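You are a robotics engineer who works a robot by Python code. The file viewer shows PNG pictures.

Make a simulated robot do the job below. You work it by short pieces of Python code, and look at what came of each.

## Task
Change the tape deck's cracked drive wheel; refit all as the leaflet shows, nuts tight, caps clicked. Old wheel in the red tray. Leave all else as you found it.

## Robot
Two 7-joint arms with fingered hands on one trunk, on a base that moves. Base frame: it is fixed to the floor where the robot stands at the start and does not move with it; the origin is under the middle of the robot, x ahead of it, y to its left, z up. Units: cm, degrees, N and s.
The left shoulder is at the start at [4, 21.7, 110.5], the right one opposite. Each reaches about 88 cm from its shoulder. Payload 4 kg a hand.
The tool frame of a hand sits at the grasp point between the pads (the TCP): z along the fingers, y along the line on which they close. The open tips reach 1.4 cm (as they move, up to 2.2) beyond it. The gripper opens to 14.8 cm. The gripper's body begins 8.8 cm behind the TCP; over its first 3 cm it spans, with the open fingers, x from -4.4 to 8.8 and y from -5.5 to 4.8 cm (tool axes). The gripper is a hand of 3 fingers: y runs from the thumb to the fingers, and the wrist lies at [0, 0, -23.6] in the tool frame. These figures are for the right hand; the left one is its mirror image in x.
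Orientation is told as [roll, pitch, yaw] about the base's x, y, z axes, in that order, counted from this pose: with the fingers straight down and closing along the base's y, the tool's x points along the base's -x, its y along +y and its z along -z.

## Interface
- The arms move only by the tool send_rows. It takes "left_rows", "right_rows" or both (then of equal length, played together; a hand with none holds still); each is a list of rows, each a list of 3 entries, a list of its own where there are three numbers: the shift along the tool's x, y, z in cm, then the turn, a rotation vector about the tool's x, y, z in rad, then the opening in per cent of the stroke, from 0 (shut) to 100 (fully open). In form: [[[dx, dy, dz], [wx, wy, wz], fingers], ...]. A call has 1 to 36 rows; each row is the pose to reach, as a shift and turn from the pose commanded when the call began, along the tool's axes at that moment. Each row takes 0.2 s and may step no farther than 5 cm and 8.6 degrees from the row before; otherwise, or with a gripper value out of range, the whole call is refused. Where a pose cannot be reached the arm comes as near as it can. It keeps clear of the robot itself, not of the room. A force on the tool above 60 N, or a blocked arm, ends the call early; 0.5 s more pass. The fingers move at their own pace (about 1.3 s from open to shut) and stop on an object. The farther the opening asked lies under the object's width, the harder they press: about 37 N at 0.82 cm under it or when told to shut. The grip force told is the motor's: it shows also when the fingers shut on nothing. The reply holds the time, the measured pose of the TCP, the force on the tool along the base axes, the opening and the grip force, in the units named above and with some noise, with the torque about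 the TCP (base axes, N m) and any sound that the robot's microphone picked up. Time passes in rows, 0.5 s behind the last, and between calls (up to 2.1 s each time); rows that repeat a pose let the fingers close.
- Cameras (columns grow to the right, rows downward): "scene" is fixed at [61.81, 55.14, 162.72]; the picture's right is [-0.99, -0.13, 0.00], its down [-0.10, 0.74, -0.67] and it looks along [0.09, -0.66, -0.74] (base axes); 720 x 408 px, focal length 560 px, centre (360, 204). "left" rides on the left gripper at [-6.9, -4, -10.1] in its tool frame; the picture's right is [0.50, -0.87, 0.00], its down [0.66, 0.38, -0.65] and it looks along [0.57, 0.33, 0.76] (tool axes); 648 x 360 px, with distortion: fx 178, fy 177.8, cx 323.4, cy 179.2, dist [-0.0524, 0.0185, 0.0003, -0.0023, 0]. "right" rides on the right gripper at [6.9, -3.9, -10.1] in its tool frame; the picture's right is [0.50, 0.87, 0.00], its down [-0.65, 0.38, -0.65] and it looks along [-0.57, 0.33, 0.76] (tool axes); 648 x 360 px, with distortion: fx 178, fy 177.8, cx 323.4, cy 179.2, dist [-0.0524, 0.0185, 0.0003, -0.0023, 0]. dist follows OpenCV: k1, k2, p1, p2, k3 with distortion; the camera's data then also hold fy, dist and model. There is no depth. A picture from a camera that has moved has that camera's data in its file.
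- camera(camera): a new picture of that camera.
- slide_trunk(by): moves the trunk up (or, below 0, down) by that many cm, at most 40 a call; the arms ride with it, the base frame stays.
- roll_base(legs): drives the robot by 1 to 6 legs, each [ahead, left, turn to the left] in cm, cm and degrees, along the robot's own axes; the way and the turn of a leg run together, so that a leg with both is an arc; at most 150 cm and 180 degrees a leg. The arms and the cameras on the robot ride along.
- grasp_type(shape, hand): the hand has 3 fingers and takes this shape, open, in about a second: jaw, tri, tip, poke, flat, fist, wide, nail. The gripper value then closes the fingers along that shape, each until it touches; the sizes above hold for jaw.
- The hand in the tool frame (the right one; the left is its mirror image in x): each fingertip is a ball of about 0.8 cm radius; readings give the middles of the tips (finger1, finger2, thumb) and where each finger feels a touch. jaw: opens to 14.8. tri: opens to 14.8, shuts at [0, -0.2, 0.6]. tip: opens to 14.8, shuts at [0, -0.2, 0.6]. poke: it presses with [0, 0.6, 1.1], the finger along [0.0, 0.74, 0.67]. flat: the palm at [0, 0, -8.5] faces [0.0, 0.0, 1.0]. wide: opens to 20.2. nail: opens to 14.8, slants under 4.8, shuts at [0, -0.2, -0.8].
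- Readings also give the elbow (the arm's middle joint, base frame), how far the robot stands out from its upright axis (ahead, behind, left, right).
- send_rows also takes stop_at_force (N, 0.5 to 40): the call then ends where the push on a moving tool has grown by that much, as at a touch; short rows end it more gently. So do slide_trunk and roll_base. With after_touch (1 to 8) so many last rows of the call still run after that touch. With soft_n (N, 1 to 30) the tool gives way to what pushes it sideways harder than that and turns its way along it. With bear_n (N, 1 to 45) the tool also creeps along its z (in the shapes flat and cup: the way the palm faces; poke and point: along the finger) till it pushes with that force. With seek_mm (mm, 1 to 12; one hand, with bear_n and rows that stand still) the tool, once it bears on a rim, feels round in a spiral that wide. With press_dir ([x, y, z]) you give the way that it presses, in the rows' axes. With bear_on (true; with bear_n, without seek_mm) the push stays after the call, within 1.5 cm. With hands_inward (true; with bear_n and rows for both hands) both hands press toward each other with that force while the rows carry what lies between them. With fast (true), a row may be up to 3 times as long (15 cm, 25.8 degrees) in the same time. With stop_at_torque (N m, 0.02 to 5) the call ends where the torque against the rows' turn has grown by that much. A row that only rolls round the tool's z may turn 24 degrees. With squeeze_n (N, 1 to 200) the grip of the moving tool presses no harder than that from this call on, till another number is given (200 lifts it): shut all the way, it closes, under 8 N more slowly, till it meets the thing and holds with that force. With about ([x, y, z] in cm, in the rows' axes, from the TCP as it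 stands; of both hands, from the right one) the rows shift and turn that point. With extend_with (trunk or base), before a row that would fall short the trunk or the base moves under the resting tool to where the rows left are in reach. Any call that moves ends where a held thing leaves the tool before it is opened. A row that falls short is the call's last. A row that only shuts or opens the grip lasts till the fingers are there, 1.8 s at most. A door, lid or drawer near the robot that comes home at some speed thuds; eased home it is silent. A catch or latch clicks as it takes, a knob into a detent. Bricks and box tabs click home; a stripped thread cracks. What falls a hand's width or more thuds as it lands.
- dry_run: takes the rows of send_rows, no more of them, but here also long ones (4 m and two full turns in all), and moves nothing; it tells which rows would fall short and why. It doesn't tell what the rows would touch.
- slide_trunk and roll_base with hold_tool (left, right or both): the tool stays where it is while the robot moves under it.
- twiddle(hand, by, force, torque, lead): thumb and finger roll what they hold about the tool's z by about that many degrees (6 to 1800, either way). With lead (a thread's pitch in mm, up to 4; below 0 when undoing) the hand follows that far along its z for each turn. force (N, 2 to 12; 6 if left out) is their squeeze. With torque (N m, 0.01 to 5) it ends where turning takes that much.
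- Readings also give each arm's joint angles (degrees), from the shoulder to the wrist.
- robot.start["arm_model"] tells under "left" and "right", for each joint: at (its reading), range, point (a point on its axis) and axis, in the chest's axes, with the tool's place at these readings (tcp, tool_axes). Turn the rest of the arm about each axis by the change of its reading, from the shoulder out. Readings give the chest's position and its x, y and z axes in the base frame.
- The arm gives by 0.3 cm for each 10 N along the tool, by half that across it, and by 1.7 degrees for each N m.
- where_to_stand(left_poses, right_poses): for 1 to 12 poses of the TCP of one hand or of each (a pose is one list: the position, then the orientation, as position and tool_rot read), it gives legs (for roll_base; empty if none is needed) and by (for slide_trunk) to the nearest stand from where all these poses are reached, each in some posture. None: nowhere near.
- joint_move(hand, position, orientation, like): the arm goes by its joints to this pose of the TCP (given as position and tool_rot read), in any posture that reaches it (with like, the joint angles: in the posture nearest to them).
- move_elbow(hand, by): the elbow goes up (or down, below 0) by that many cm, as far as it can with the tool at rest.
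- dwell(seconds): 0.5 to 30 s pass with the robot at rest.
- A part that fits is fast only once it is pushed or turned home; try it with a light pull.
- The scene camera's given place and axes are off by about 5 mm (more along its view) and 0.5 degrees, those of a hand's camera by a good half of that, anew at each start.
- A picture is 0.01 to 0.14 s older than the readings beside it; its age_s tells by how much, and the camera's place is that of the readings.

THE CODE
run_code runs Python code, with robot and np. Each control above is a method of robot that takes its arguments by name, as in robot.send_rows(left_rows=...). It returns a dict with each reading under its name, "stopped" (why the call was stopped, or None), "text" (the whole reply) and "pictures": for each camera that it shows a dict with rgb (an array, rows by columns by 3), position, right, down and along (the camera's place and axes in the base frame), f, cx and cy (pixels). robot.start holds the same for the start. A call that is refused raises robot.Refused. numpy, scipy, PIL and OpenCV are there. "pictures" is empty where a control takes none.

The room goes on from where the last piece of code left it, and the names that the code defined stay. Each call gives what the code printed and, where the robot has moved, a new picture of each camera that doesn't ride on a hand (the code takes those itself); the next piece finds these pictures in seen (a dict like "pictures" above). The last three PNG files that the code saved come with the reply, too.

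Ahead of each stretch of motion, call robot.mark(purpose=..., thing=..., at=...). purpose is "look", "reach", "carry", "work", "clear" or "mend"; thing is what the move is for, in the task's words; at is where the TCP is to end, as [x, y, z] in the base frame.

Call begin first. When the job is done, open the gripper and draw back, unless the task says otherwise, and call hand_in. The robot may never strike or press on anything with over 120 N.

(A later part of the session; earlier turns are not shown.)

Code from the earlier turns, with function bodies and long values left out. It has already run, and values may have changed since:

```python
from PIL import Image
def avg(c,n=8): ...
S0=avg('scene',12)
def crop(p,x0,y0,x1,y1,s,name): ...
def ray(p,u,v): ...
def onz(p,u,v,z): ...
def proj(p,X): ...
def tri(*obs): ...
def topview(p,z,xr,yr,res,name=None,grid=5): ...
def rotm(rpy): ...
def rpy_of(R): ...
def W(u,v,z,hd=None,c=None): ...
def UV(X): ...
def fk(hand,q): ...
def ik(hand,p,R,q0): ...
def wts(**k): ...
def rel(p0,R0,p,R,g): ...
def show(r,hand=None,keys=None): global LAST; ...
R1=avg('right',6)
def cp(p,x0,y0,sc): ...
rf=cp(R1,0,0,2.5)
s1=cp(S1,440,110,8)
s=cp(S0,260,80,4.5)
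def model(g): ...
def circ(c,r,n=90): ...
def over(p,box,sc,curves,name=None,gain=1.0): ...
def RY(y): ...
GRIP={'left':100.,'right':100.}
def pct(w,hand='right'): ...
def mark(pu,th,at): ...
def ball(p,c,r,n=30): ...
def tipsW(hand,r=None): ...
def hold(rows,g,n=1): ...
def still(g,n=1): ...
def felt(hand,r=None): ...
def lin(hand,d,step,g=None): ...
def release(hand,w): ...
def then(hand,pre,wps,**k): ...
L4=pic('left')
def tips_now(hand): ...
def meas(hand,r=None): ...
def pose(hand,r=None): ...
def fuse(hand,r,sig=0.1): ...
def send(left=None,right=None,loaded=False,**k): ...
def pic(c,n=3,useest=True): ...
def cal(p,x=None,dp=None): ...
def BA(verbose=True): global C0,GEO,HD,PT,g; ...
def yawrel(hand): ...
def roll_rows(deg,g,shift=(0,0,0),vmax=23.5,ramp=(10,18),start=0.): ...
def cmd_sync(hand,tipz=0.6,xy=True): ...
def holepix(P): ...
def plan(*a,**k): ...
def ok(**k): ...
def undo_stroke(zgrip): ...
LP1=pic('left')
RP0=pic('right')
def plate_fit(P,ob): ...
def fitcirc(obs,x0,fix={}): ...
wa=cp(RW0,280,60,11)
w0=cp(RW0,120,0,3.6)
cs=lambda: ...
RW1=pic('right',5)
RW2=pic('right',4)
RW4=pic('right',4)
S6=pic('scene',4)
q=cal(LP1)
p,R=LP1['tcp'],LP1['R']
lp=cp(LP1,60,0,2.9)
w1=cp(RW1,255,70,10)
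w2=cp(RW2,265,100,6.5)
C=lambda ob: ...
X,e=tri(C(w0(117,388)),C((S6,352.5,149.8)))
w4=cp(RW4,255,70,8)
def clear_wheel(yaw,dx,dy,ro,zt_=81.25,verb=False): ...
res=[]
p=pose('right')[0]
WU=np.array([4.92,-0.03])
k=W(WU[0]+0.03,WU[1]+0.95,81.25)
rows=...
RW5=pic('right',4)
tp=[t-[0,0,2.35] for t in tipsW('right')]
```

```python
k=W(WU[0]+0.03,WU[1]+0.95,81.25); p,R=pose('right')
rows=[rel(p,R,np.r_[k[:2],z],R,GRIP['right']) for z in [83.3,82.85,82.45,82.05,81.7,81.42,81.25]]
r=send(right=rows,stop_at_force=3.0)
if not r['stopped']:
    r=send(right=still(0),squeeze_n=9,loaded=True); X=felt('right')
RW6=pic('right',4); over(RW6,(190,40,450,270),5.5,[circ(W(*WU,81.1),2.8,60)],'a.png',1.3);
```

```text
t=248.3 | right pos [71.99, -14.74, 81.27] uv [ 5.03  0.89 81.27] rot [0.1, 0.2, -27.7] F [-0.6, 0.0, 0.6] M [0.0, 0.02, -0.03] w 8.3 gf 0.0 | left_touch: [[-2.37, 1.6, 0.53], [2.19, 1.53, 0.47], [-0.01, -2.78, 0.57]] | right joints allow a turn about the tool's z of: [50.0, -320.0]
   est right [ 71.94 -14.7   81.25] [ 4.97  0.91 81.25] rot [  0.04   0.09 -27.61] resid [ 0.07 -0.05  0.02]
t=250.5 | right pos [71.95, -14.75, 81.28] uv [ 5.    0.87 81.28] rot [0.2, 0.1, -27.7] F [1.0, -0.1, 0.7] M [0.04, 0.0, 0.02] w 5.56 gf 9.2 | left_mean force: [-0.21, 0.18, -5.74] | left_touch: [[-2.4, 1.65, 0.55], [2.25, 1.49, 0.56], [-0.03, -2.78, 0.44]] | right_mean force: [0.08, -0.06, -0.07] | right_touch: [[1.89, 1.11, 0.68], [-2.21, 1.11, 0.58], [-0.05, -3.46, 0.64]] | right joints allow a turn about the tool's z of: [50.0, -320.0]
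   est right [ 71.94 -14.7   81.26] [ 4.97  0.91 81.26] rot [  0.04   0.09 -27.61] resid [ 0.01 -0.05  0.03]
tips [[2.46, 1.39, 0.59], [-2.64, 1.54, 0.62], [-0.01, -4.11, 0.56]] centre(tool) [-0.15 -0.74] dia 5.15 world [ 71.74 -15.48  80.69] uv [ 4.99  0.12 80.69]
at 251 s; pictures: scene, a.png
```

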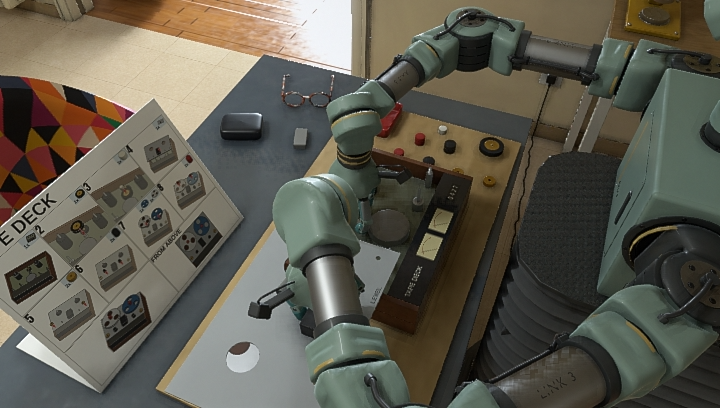

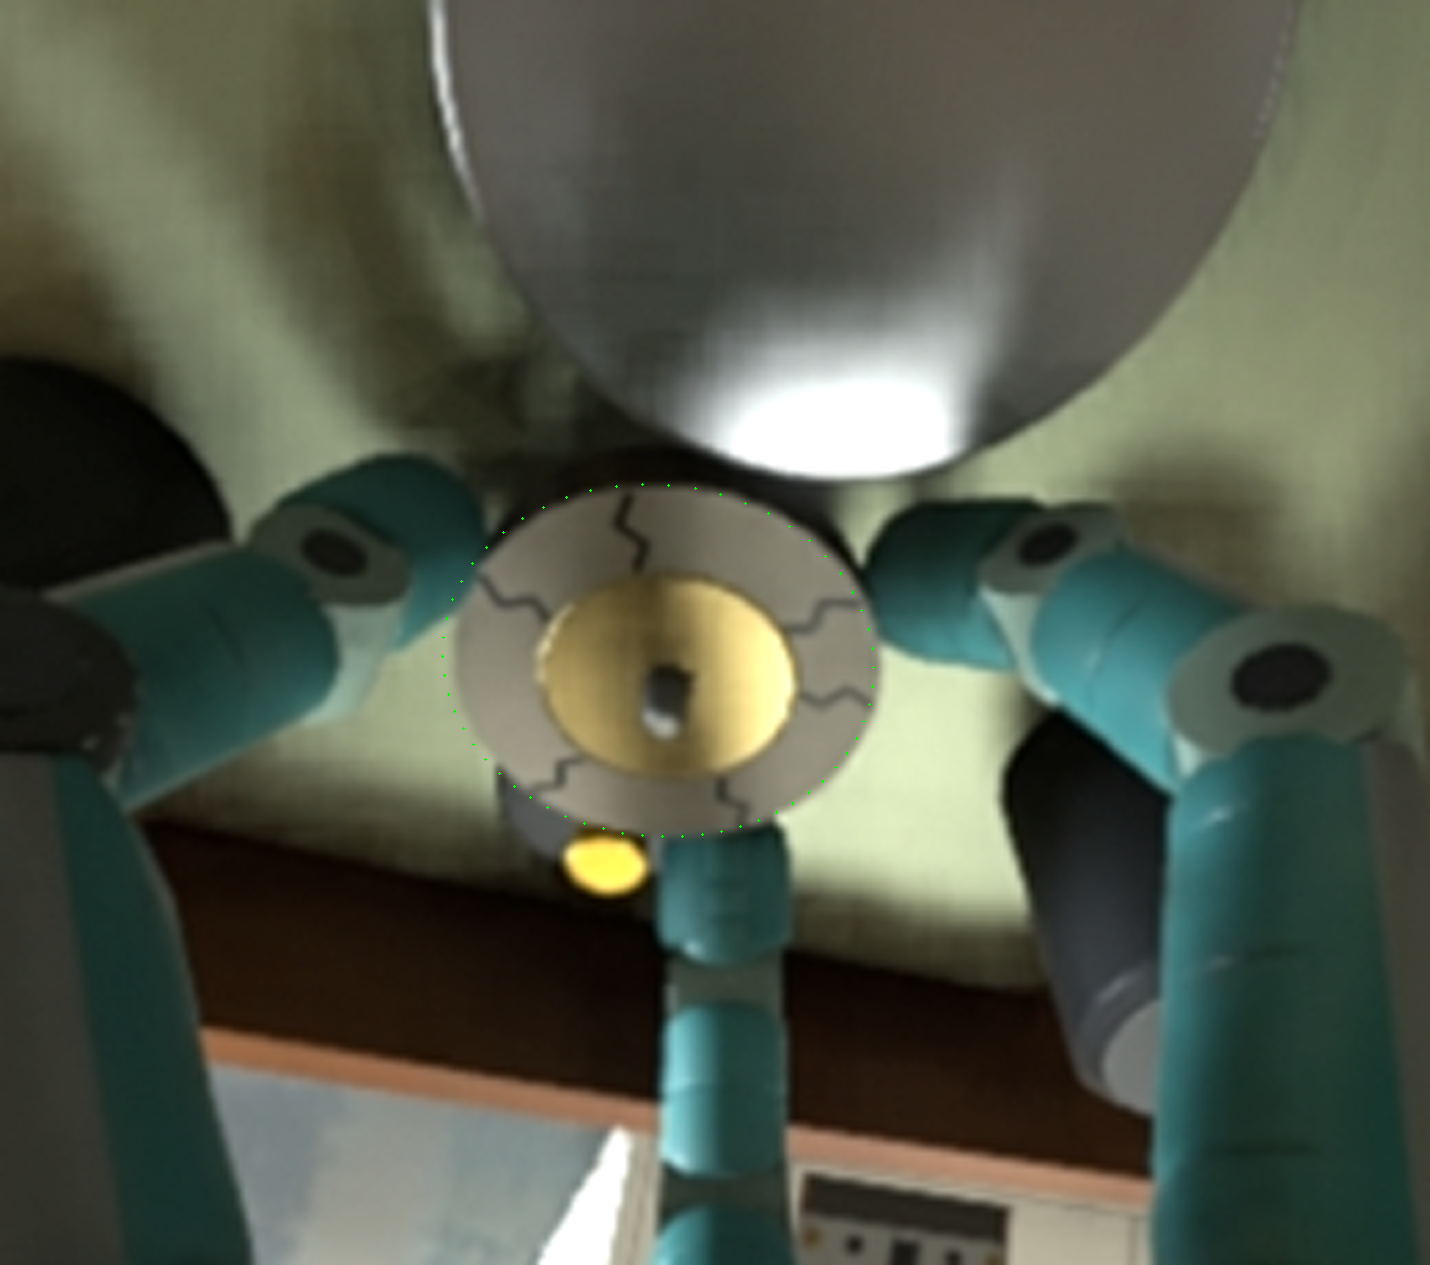

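```python
p,R=pose('right')
mark('carry','old drive wheel',W(14.3,-33.8,76.6))
r=send(right=plan('right',[dict(p=p+[0,0,3.0],v=0.7),dict(p=p+[0,0,4.2],v=1.2)],v0=0.3),squeeze_n=11); X=felt('right')
RW7=pic('right',3); over(RW7,(190,40,450,270),4,[],'a.png',1.3)
print(tri(C(cp(RP0,60,0,2.9)(208,445)),C(s(462,62))))
```

```text
t=252.2 | right pos [71.99, -14.92, 85.51] uv [ 5.08  0.72 85.51] rot [0.2, 0.1, -27.7] F [0.7, -0.7, -1.1] M [0.01, 0.0, 0.02] w 5.52 gf 11.2 | left_touch: [[-2.25, 1.62, 0.51], [2.33, 1.53, 0.61], [0.02, -2.74, 0.49]] | right_touch: [[1.84, 1.11, 0.51], [-2.19, 1.09, 0.45], [0.0, -3.46, 0.52]] | right joints allow a turn about the tool's z of: [50.0, -310.0]
   est right [ 71.95 -14.75  85.47] [ 4.99  0.87 85.47] rot [  0.08   0.09 -27.63] resid [ 0.05 -0.22  0.05]
tips [[2.47, 1.33, 0.51], [-2.51, 1.5, 0.46], [-0.01, -3.99, 0.48]] centre(tool) [-0.09 -0.71] dia 4.96 world [ 71.74 -15.59  85.02] uv [ 5.02  0.   85.02]
(array([ 75.84, -58.65,  76.71]), [0.27, 0.27])
at 252 s; pictures: scene, a.png
```

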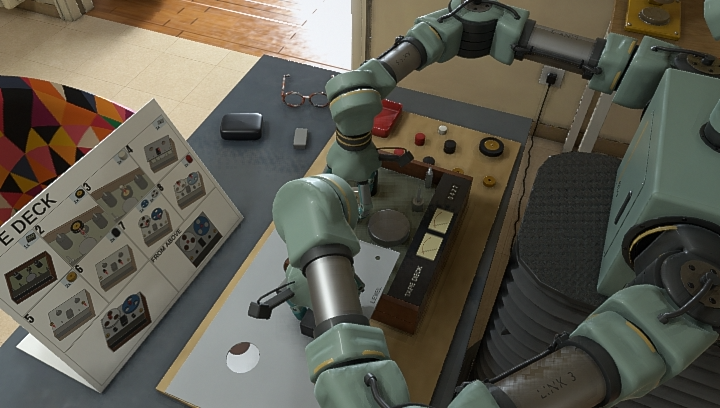

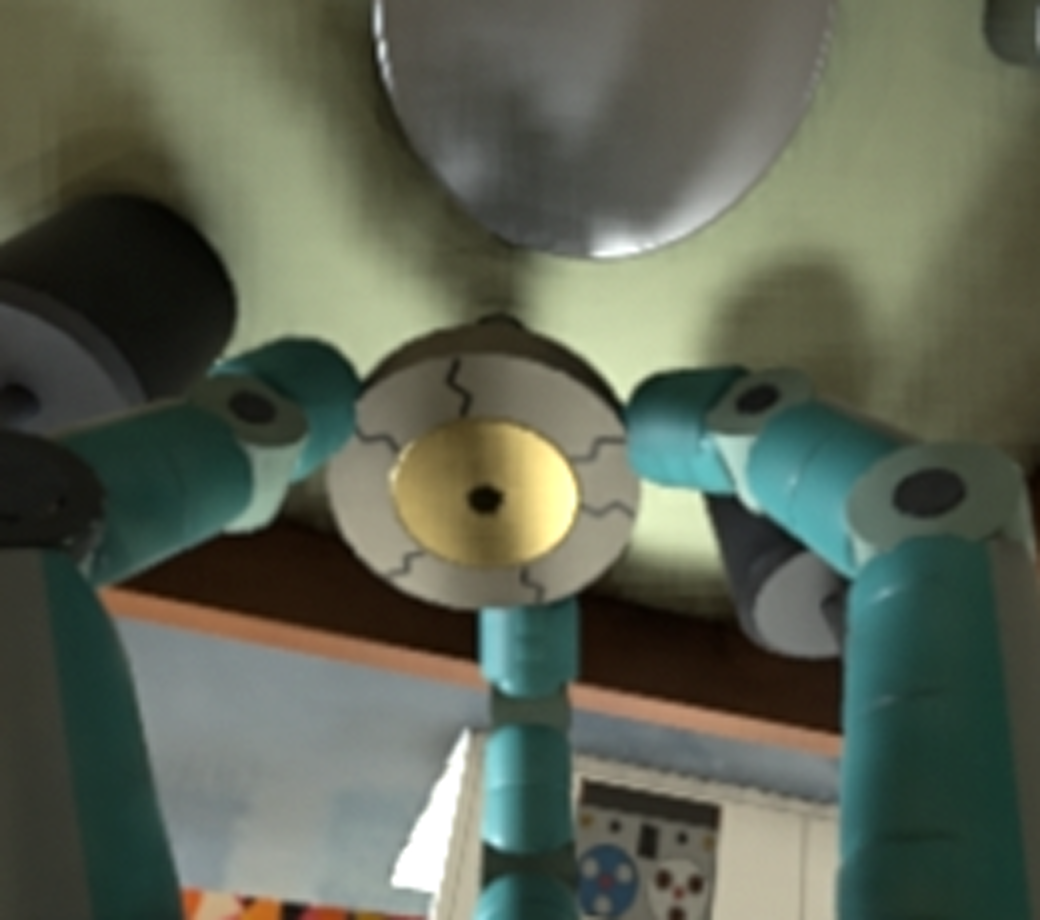

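```python
def rect(u0,u1,v0,v1,z,n=14):
    c=[(u0,v0),(u1,v0),(u1,v1),(u0,v1),(u0,v0)]
    return np.array([W(a[0]+(b[0]-a[0])*t,a[1]+(b[1]-a[1])*t,z) for a,b in zip(c[:-1],c[1:]) for t in np.arange(n)/n])
cs=[rect(9.3,20.5,-39.9,-28.7,76.75),rect(9.3,20.5,-39.9,-28.7,74.25,6)]
over(S0,(338,85,412,145),14,cs,'a.png',1.5); over(R1,(210,160,290,225),13,cs,'b.png',1.4); over(L4,(510,110,648,210),9,cs,'c.png',1.3);
```

```text
at 252 s; pictures: a.png, b.png, c.png
```

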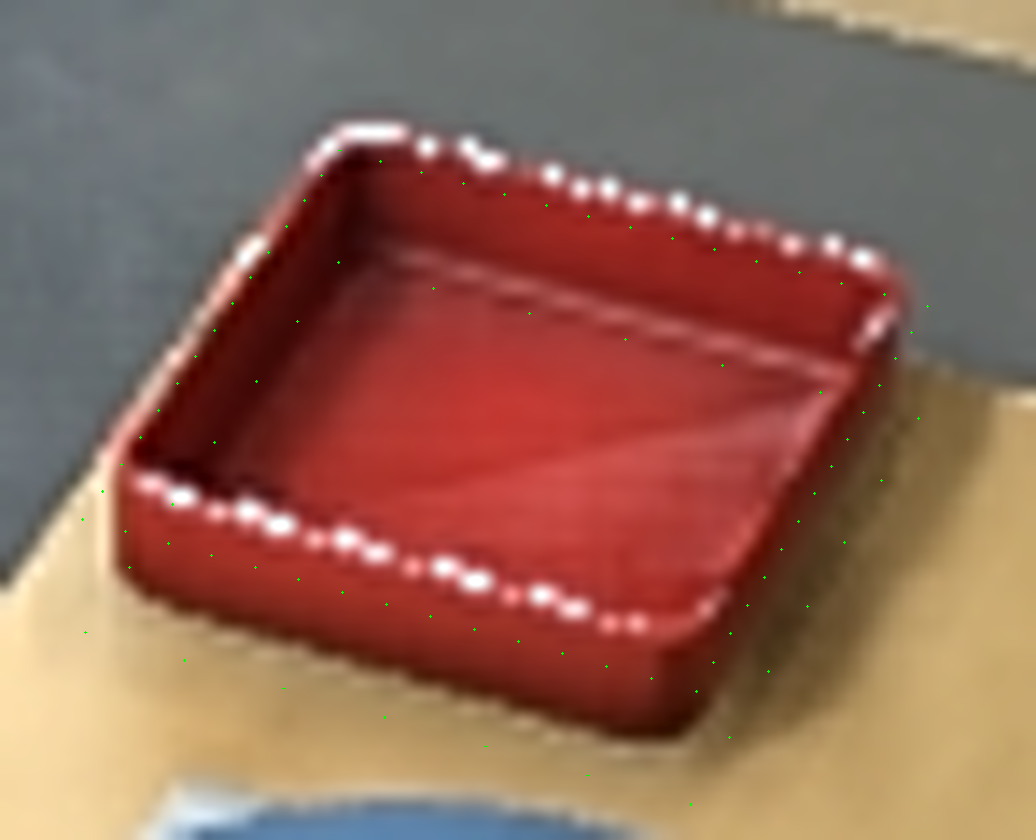

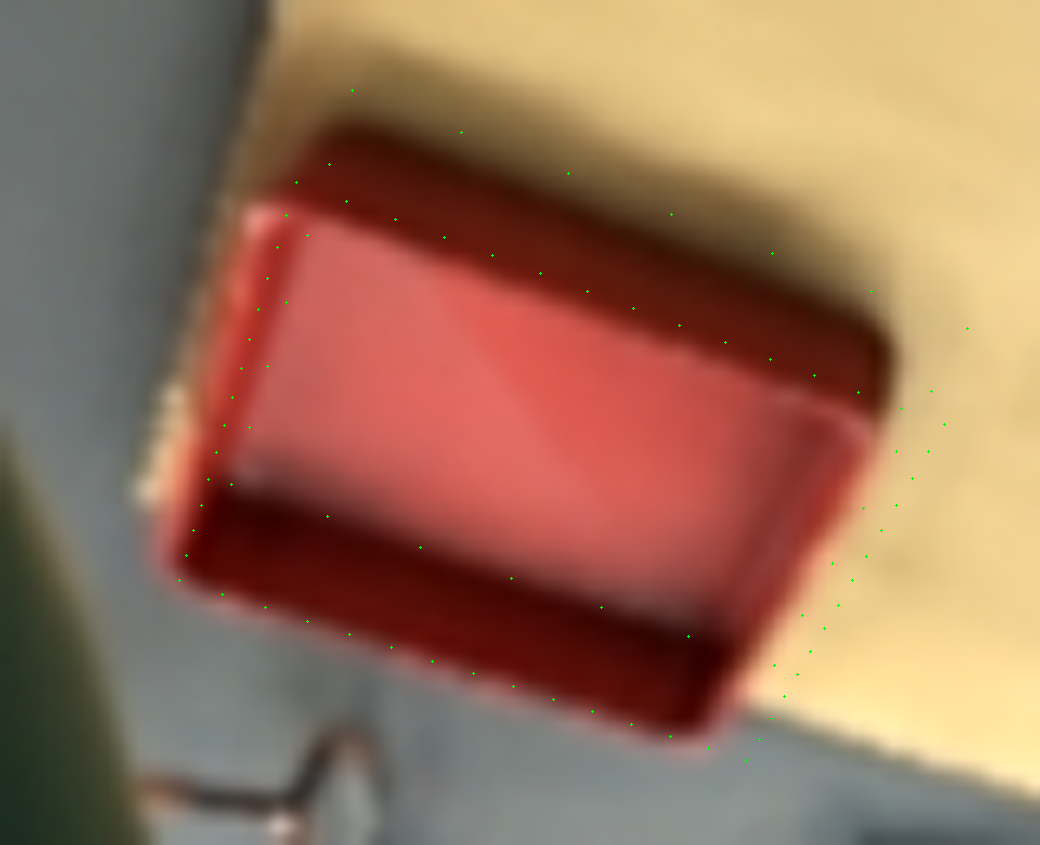

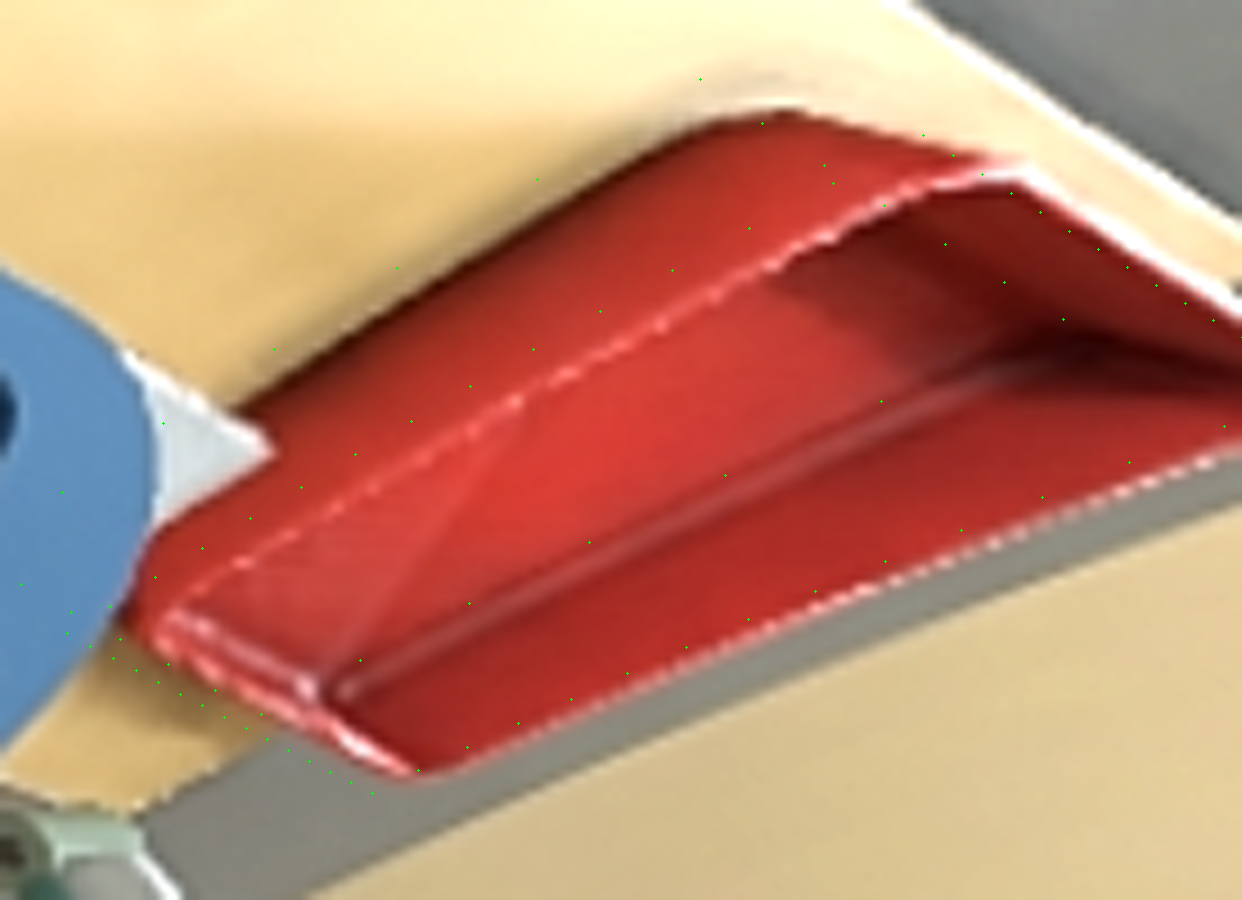

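```python
p=pose('right')[0]; t=W(14.78,-34.83,76.6)
mark('carry','old drive wheel',t)
rows=plan('right',[dict(p=np.r_[p[:2],91.5],b=3),dict(p=np.r_[t[:2],91],R=RY(-15),b=7),dict(p=t+[0,0,3],b=0),dict(p=t+[0,0,.7],v=1.2)]); ok(right=rows)
r=send(right=rows); X=felt('right')
P=pic('right',2); over(P,(170,40,480,300),4.5,[],'a.png',1.4)
if np.linalg.norm(r['right_wrist_force'])<2.5:
    r=send(right=lin('right',[0,0,-1.2],0.15),stop_at_force=1.6); print(cmd_sync('right',xy=False))
```

```text
t=256.6 | right pos [71.86, -52.0, 77.38] uv [ 14.89 -35.04  77.38] rot [-0.1, 0.0, -30.4] F [0.7, 0.7, -1.3] M [0.02, 0.01, 0.0] w 5.43 gf 11.1 | left_touch: [[-2.33, 1.66, 0.54], [2.34, 1.5, 0.44], [0.02, -2.81, 0.56]] | right_touch: [[1.89, 1.03, 0.5], [-2.23, 1.0, 0.62], [-0.05, -3.58, 0.5]] | right joints allow a turn about the tool's z of: [80.0, -270.0]
   est right [ 71.83 -51.83  77.32] [ 14.81 -34.89  77.32] rot [-2.00e-02 -0.00e+00 -3.05e+01] resid [ 0.04 -0.23  0.08]
tips [[2.41, 1.39, 0.46], [-2.53, 1.46, 0.49], [0.03, -4.14, 0.45]] centre(tool) [-0.09 -0.81] dia 5.06 world [ 71.53 -52.75  76.91] uv [ 14.77 -35.85  76.91]
t=259.0 | right pos [71.81, -51.8, 76.17] uv [ 14.78 -34.86  76.17] rot [-0.2, 0.0, -30.4] F [-0.5, 0.1, -0.6] M [-0.03, 0.02, 0.03] w 5.43 gf 10.9 | left_touch: [[-2.28, 1.64, 0.51], [2.34, 1.54, 0.41], [0.0, -2.79, 0.49]] | right_touch: [[1.88, 0.96, 0.55], [-2.17, 1.04, 0.62], [-0.02, -3.71, 0.41]] | right joints allow a turn about the tool's z of: [80.0, -270.0]
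   est right [ 71.82 -51.82  76.13] [ 14.8  -34.88  76.13] rot [ -0.07  -0.   -30.48] resid [-0.02  0.03  0.05]
[ 71.88983717 -51.79900972  76.0661023 ]
at 259 s; pictures: scene, a.png
```

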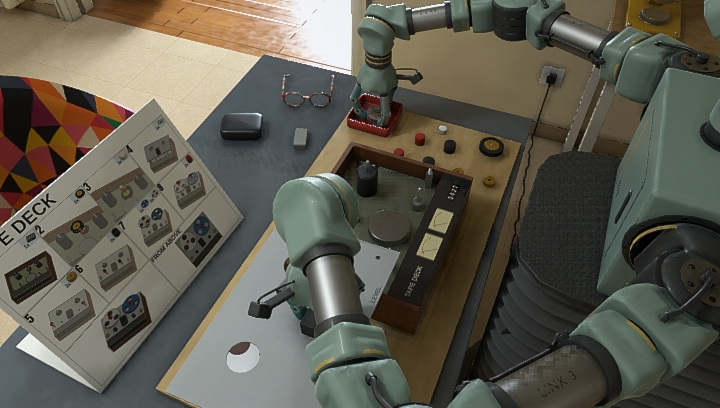

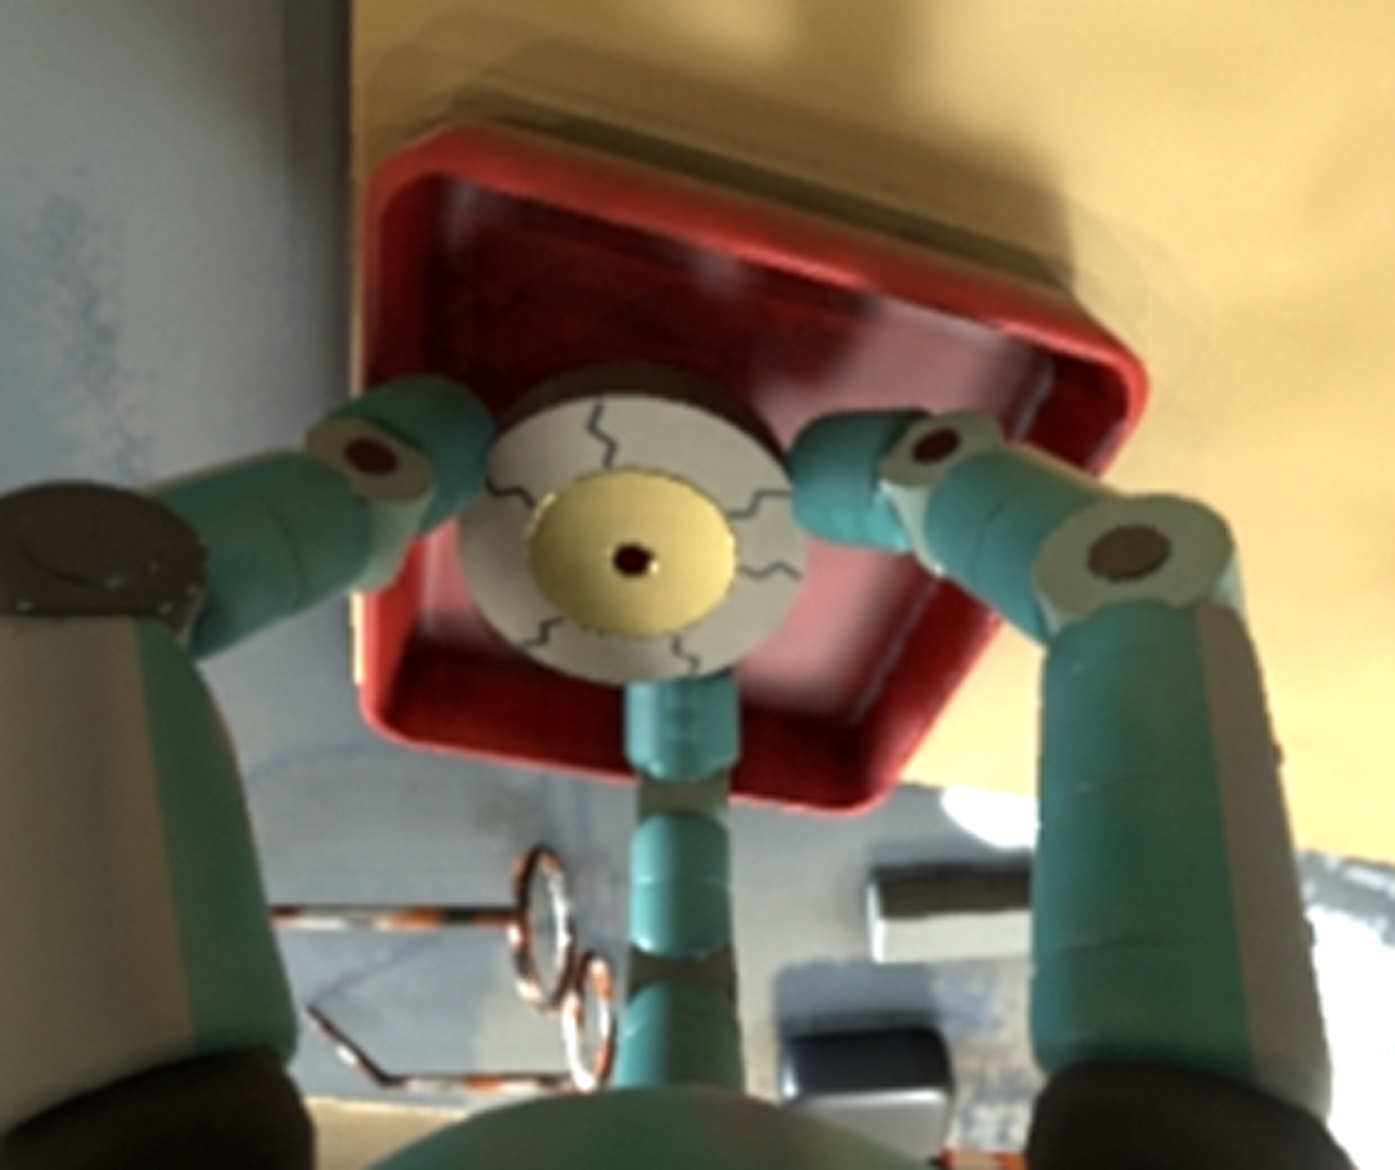

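```python
P2=pic('right',3)
Image.fromarray(np.hstack([over(P,(235,60,400,230),4.7,[],gain=1.6),over(P2,(235,60,400,230),4.7,[],gain=1.6)])).save('a.png')
S7=pic('scene',4); over(S7,(338,70,412,145),12,[],'b.png',1.6);
```

```text
at 259 s; pictures: a.png, b.png
```

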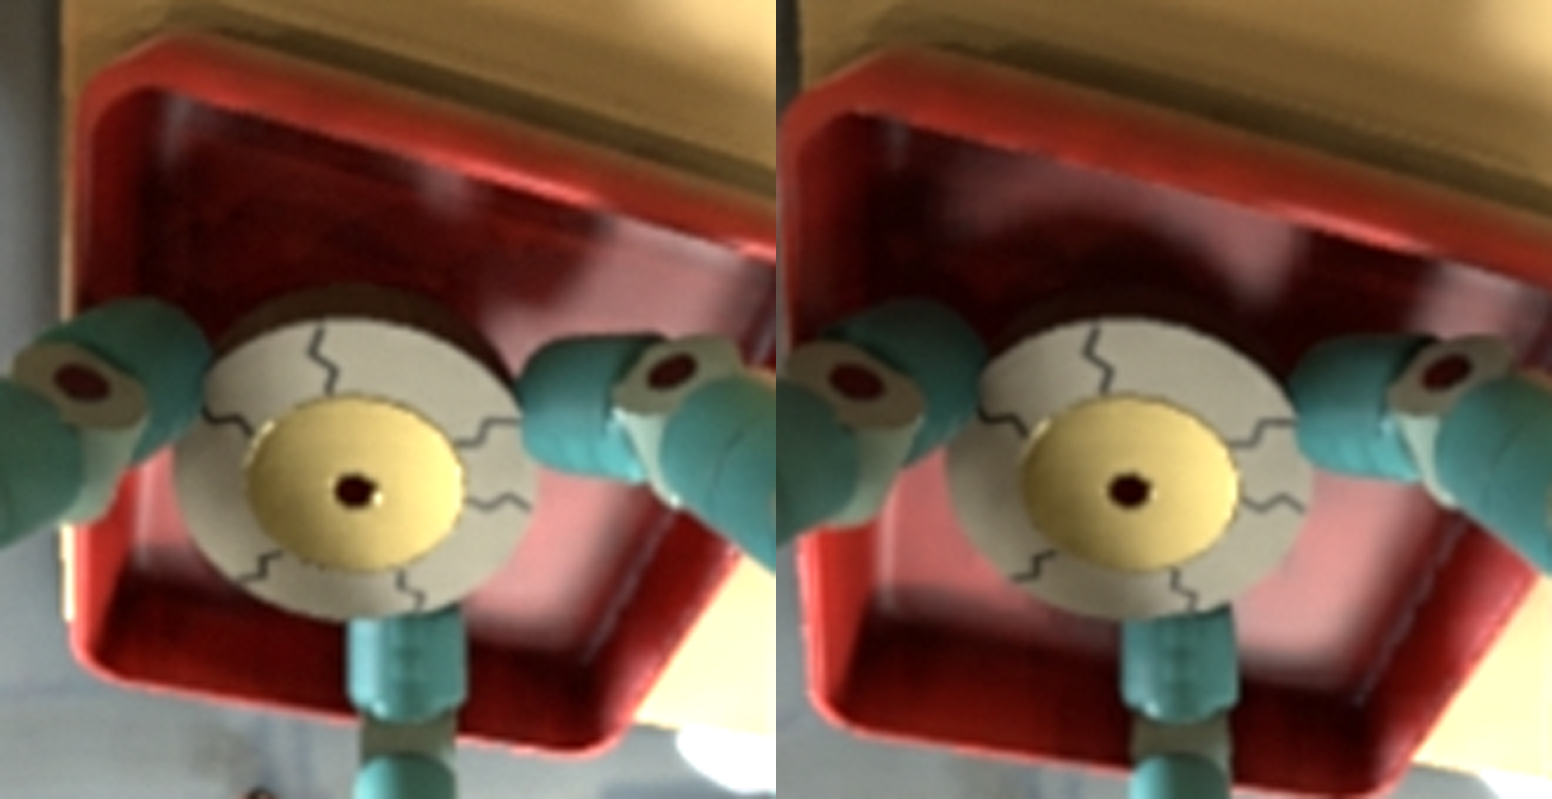

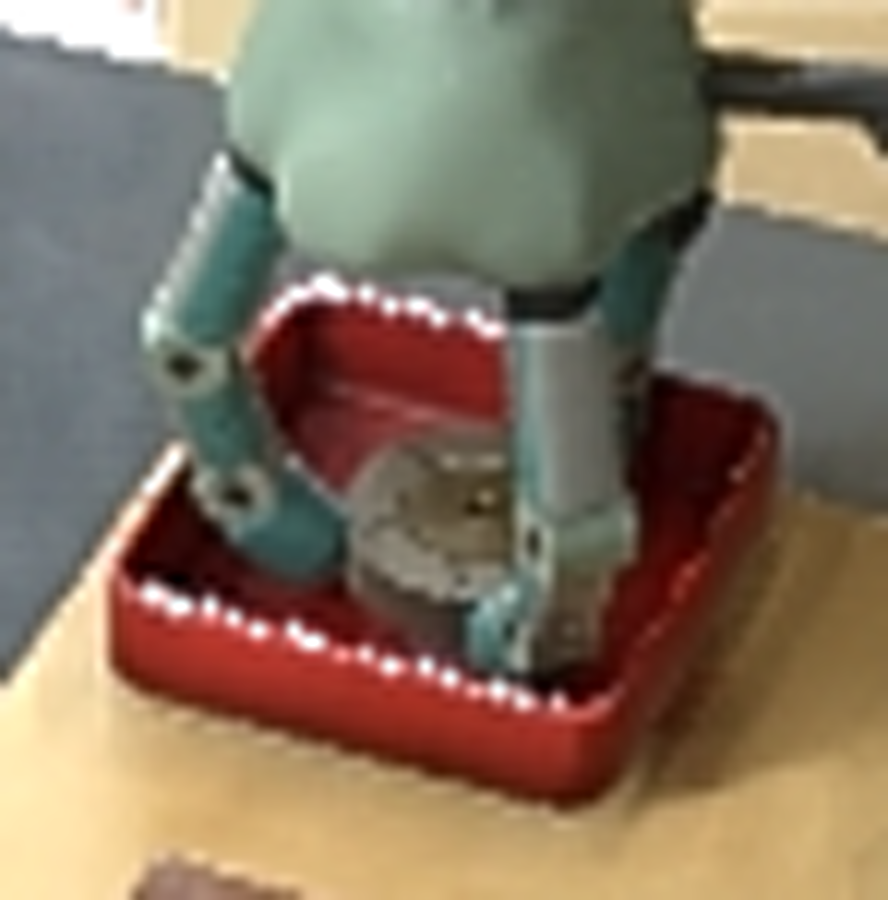

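```python
r=send(right=lin('right',[0,0,-0.6],0.12),stop_at_force=1.6); print(cmd_sync('right',xy=False))
P3=pic('right',2); over(P3,(235,60,400,230),4.7,[],'a.png',gain=1.6);
```

```text
t=260.1 | STOPPED: stopped in row 3 (right hand): the force on the tool changed by as much as was asked; the commanded pose now lies on the row's line, as far along as the tool got | right pos [71.77, -51.77, 76.14] uv [ 14.74 -34.84  76.14] rot [-0.2, 0.0, -30.6] F [0.2, 0.1, 0.0] M [-0.01, 0.0, -0.04] w 5.49 gf 10.8 | left_touch: [[-2.25, 1.55, 0.48], [2.27, 1.59, 0.53], [0.01, -2.82, 0.45]] | right_touch: [[1.9, 1.0, 0.51], [-2.09, 1.04, 0.59], [0.05, -3.65, 0.59]] | right joints allow a turn about the tool's z of: [80.0, -270.0] | stopped in row 3 (right hand): the force on the tool changed by as much as was asked; the commanded pose now lies on the row's line, as far along as the tool got
   est right [ 71.81 -51.81  76.14] [ 14.79 -34.87  76.14] rot [ -0.1   -0.   -30.51] resid [-0.05  0.05  0.67]
[ 71.87061582 -51.7785874   76.11237527]
at 260 s; pictures: scene, a.png
```

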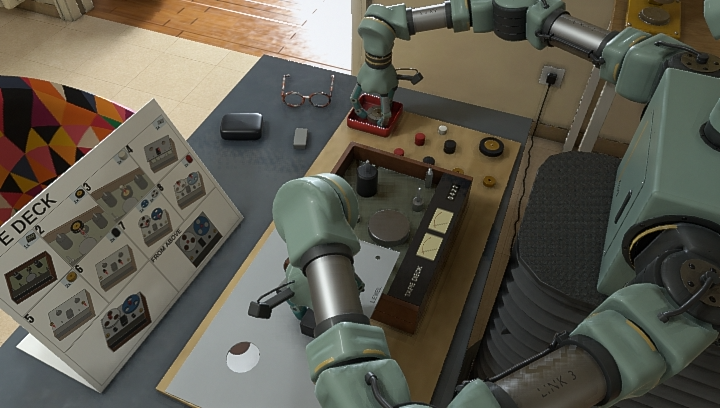

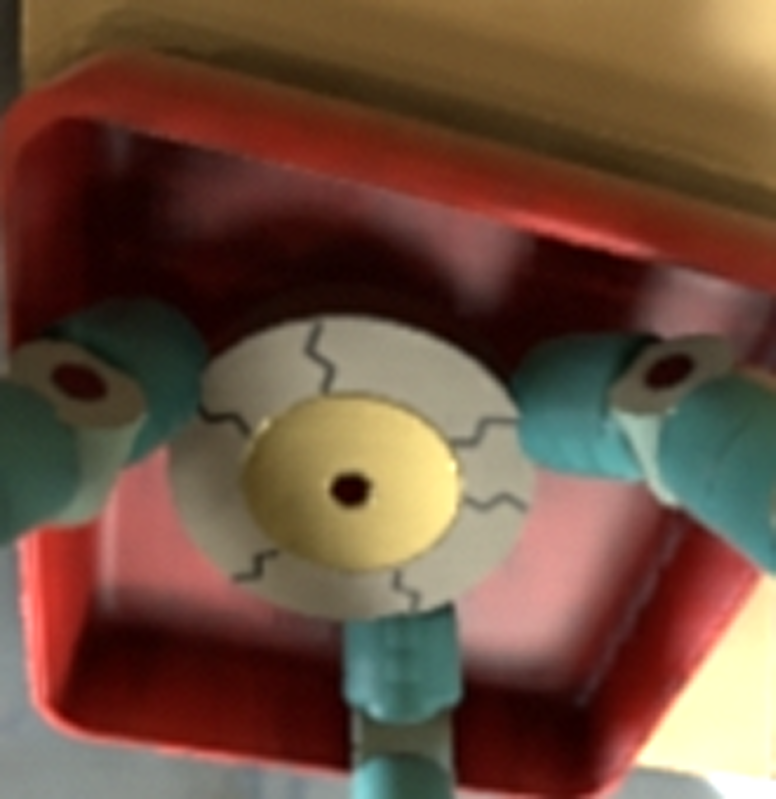

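```python
p=pose('right')[0]
mark('clear','old drive wheel',p+[0,0,6])
r=send(right=release('right',6.9))
NW=UV(PT['wheel'])[:2]+[0,-0.08]; k=W(NW[0]+0.03,NW[1]+0.95,76.3)
mark('reach','new drive wheel',k)
rows=plan('right',[dict(p=p+[0,-0.15,1.5],v=0.8,b=0),dict(p=np.r_[p[:2],84],b=3),dict(p=np.r_[k[:2],84],R=RY(-12),g=pct(8.6),b=3),dict(p=np.r_[k[:2],79.2])]); ok(right=rows)
r=send(right=rows)
NW0=pic('right',4); over(NW0,(240,60,400,210),8,[circ(PT['wheel'],1.69,40),circ(PT['wheel']-[0,0,.1],2.8,60)],'a.png',1.5)
S8=pic('scene',4); over(S8,(338,85,412,145),12,[],'b.png',1.6);
```

```text
t=261.7 | right pos [71.82, -51.82, 76.2] uv [ 14.8  -34.88  76.2 ] rot [-0.2, -0.1, -30.6] F [-0.6, -0.4, 1.1] M [0.02, -0.1, 0.01] w 6.79 gf 0.1 | left_mean force: [-0.09, -0.06, -5.84] | left_touch: [[-2.31, 1.6, 0.52], [2.25, 1.49, 0.58], [-0.01, -2.81, 0.45]] | right_mean force: [-0.67, 0.51, 0.57] | right_touch: [[5.23, 2.87, -0.91], [-5.32, 2.78, -0.77], None] | right joints allow a turn about the tool's z of: [80.0, -270.0]
   est right [ 71.81 -51.81  76.13] [ 14.79 -34.88  76.13] rot [-1.300e-01 -2.000e-02 -3.053e+01] resid [ 0.01 -0.01  0.09]
t=266.0 | right pos [44.37, -43.92, 79.16] uv [-13.76 -34.62  79.16] rot [0.2, -0.1, -27.6] F [-0.9, 0.4, -0.5] M [-0.02, 0.01, -0.01] w 8.44 gf 0.0 | left_touch: [[-2.29, 1.6, 0.5], [2.28, 1.51, 0.52], [0.05, -2.81, 0.45]] | right joints allow a turn about the tool's z of: [40.0, -310.0]
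   est right [ 44.37 -43.81  79.19] [-13.79 -34.52  79.19] rot [  0.05  -0.03 -27.55] resid [-0.   -0.13 -0.04]
at 266 s; pictures: scene, a.png, b.png
```

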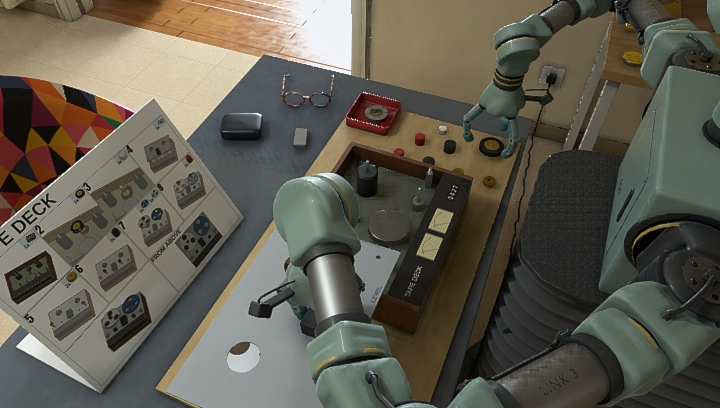

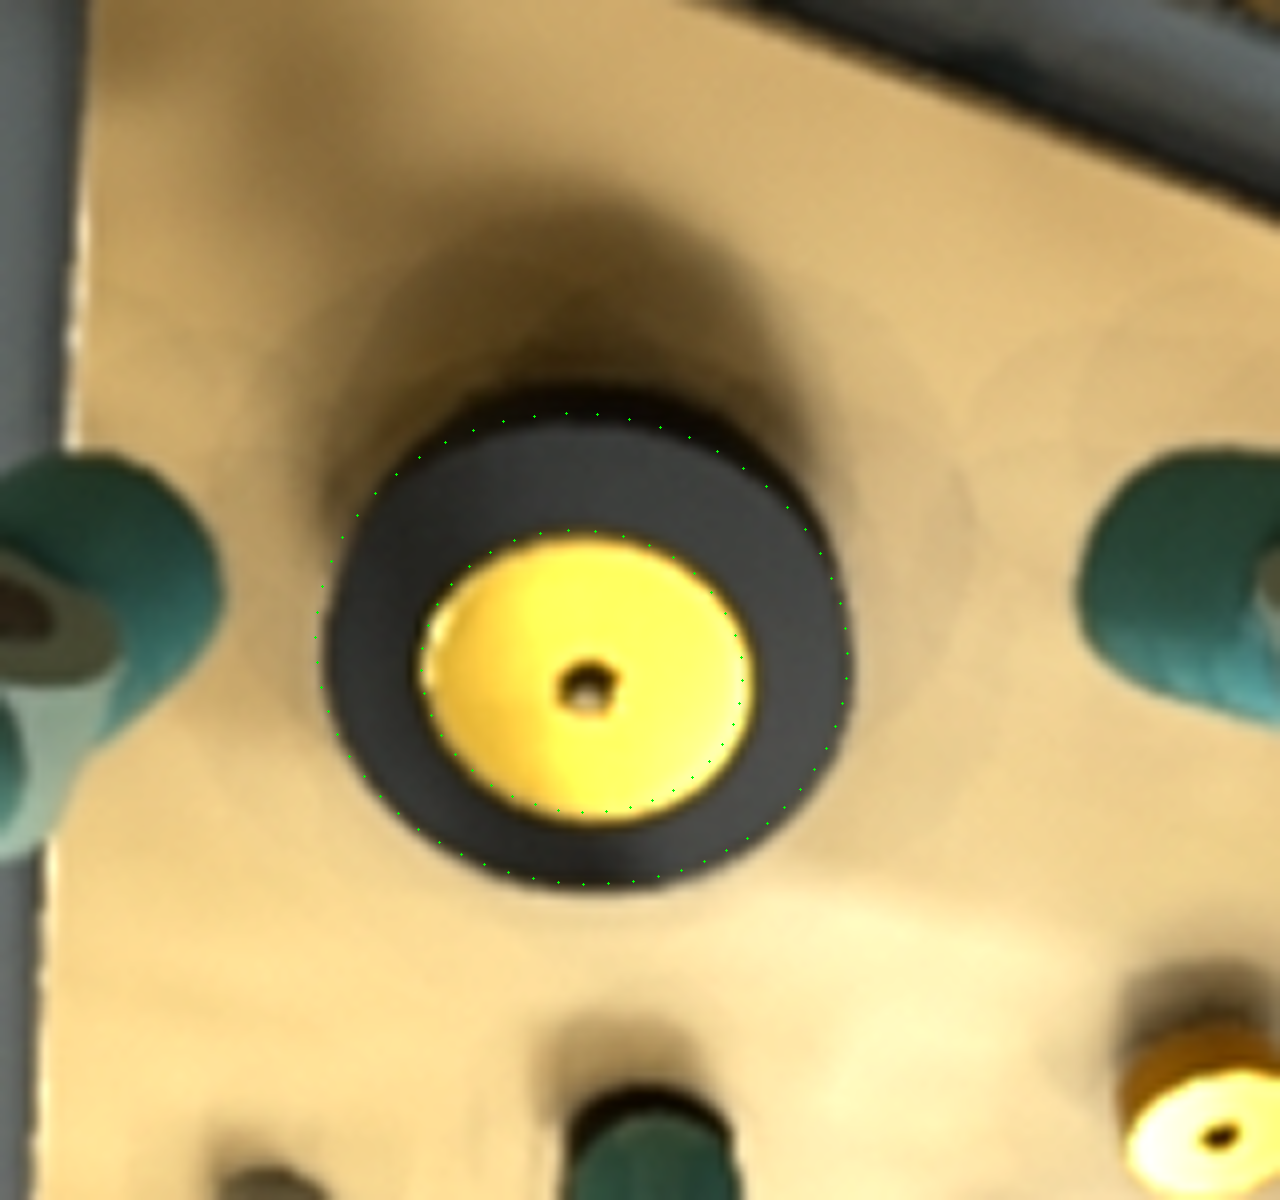

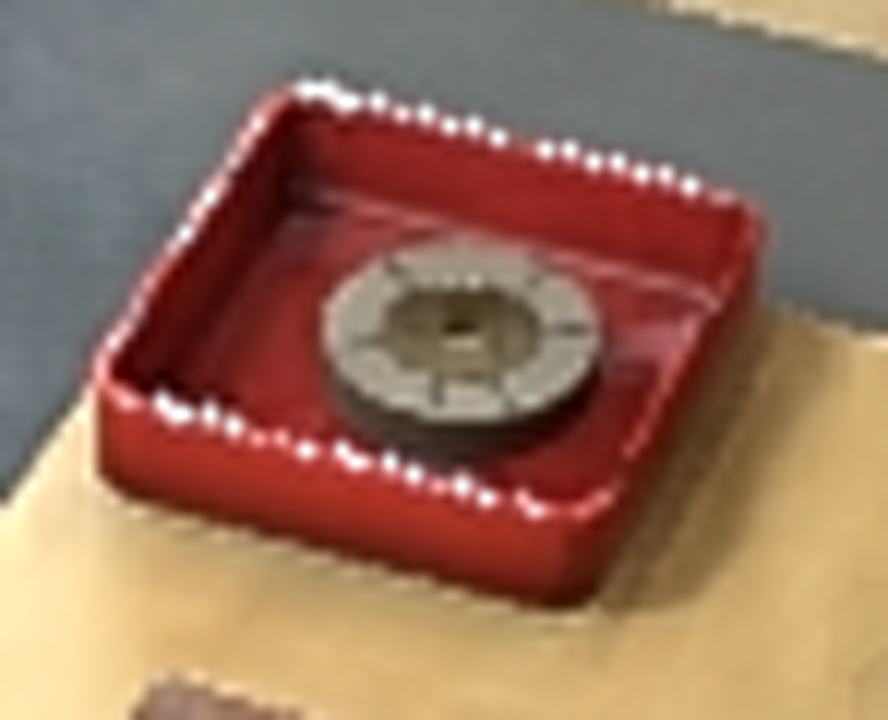

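```python
nw=cp(NW0,240,60,8); X,e=tri(C(nw(589,688)),C(cp(RP0,310,0,11)(441,518)),C(rf(746,195)),C(s1(416,280))); print('new wheel hole',UV(X),e)
NWU=UV(onz(*C(nw(589,688)),76.17)); print(NWU)
k=W(NWU[0]+0.03,NWU[1]+0.95,76.25)
r=send(right=plan('right',[dict(p=k+[0,0,1.5],R=RY(-12),b=0),dict(p=k,v=0.6)],vmax=1.2))
if np.linalg.norm(r['right_wrist_force'])<2.5:
    r=send(right=still(0),squeeze_n=9,loaded=True); felt('right')
    NW1=pic('right',3); p=pose('right')[0]
    mark('carry','new drive wheel',p+[0,0,4])
    r=send(right=plan('right',[dict(p=p+[0,0,2.4],v=0.7),dict(p=p+[0,0,4.2],v=1.2)],v0=0.3),squeeze_n=12); X=felt('right')
    NW2=pic('right',4)
    Image.fromarray(np.hstack([over(NW1,(245,80,385,215),5.5,[],gain=1.4),over(NW2,(245,80,385,215),5.5,[],gain=1.4)])).save('a.png')
    over(pic('scene',3),(460,90,530,170),12,[],'b.png',1.6)
```

```text
new wheel hole [-13.89 -35.3   76.31] [0.02, 0.02, 0.04, 0.03]
[-13.79 -35.27  76.17]
t=267.2 | right pos [44.53, -43.52, 76.19] uv [-13.72 -34.19  76.19] rot [0.2, -0.1, -27.6] F [0.4, 0.9, 0.3] M [0.04, 0.02, 0.01] w 8.44 gf 0.1 | left_touch: [[-2.32, 1.54, 0.46], [2.33, 1.46, 0.51], [-0.04, -2.82, 0.47]] | right joints allow a turn about the tool's z of: [40.0, -320.0]
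   est right [ 44.47 -43.61  76.24] [-13.75 -34.3   76.24] rot [  0.05  -0.03 -27.55] resid [ 0.08  0.11 -0.06]
t=269.4 | right pos [44.55, -43.53, 76.18] uv [-13.7  -34.2   76.18] rot [0.2, -0.1, -27.6] F [-0.1, 0.4, -0.1] M [0.01, 0.04, -0.02] w 5.39 gf 9.0 | left_mean force: [-0.1, -0.05, -5.78] | left_touch: [[-2.33, 1.59, 0.47], [2.25, 1.44, 0.48], [0.05, -2.7, 0.44]] | right_mean force: [0.17, -0.22, 0.11] | right_touch: [[1.89, 0.97, 0.59], [-2.11, 1.03, 0.59], [0.02, -3.74, 0.62]] | right joints allow a turn about the tool's z of: [40.0, -320.0]
   est right [ 44.47 -43.61  76.24] [-13.75 -34.29  76.24] rot [  0.05  -0.03 -27.55] resid [ 0.08  0.08 -0.06]
tips [[2.33, 1.31, 0.62], [-2.44, 1.44, 0.53], [-0.01, -4.2, 0.6]] centre(tool) [-0.12 -0.9 ] dia 5.0 world [ 44.24 -44.38  75.59] uv [-13.77 -35.1   75.59]
t=271.2 | right pos [44.37, -43.7, 80.37] uv [-13.82 -34.41  80.37] rot [0.2, -0.1, -27.6] F [0.1, -0.4, -0.3] M [-0.01, 0.02, 0.04] w 5.37 gf 12.3 | left_touch: [[-2.28, 1.61, 0.52], [2.3, 1.49, 0.52], [-0.05, -2.78, 0.46]] | right_touch: [[1.96, 1.13, 0.52], [-2.13, 0.99, 0.6], [-0.06, -3.56, 0.61]] | right joints allow a turn about the tool's z of: [40.0, -310.0]
   est right [ 44.45 -43.62  80.43] [-13.76 -34.31  80.43] rot [  0.09  -0.04 -27.56] resid [-0.1  -0.09 -0.07]
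tips [[2.32, 1.46, 0.55], [-2.44, 1.44, 0.53], [-0.01, -4.2, 0.6]] centre(tool) [-0.05 -0.87] dia 5.05 world [ 44.01 -44.5   79.81] uv [-13.96 -35.27  79.81]
at 271 s; pictures: scene, a.png, b.png
```

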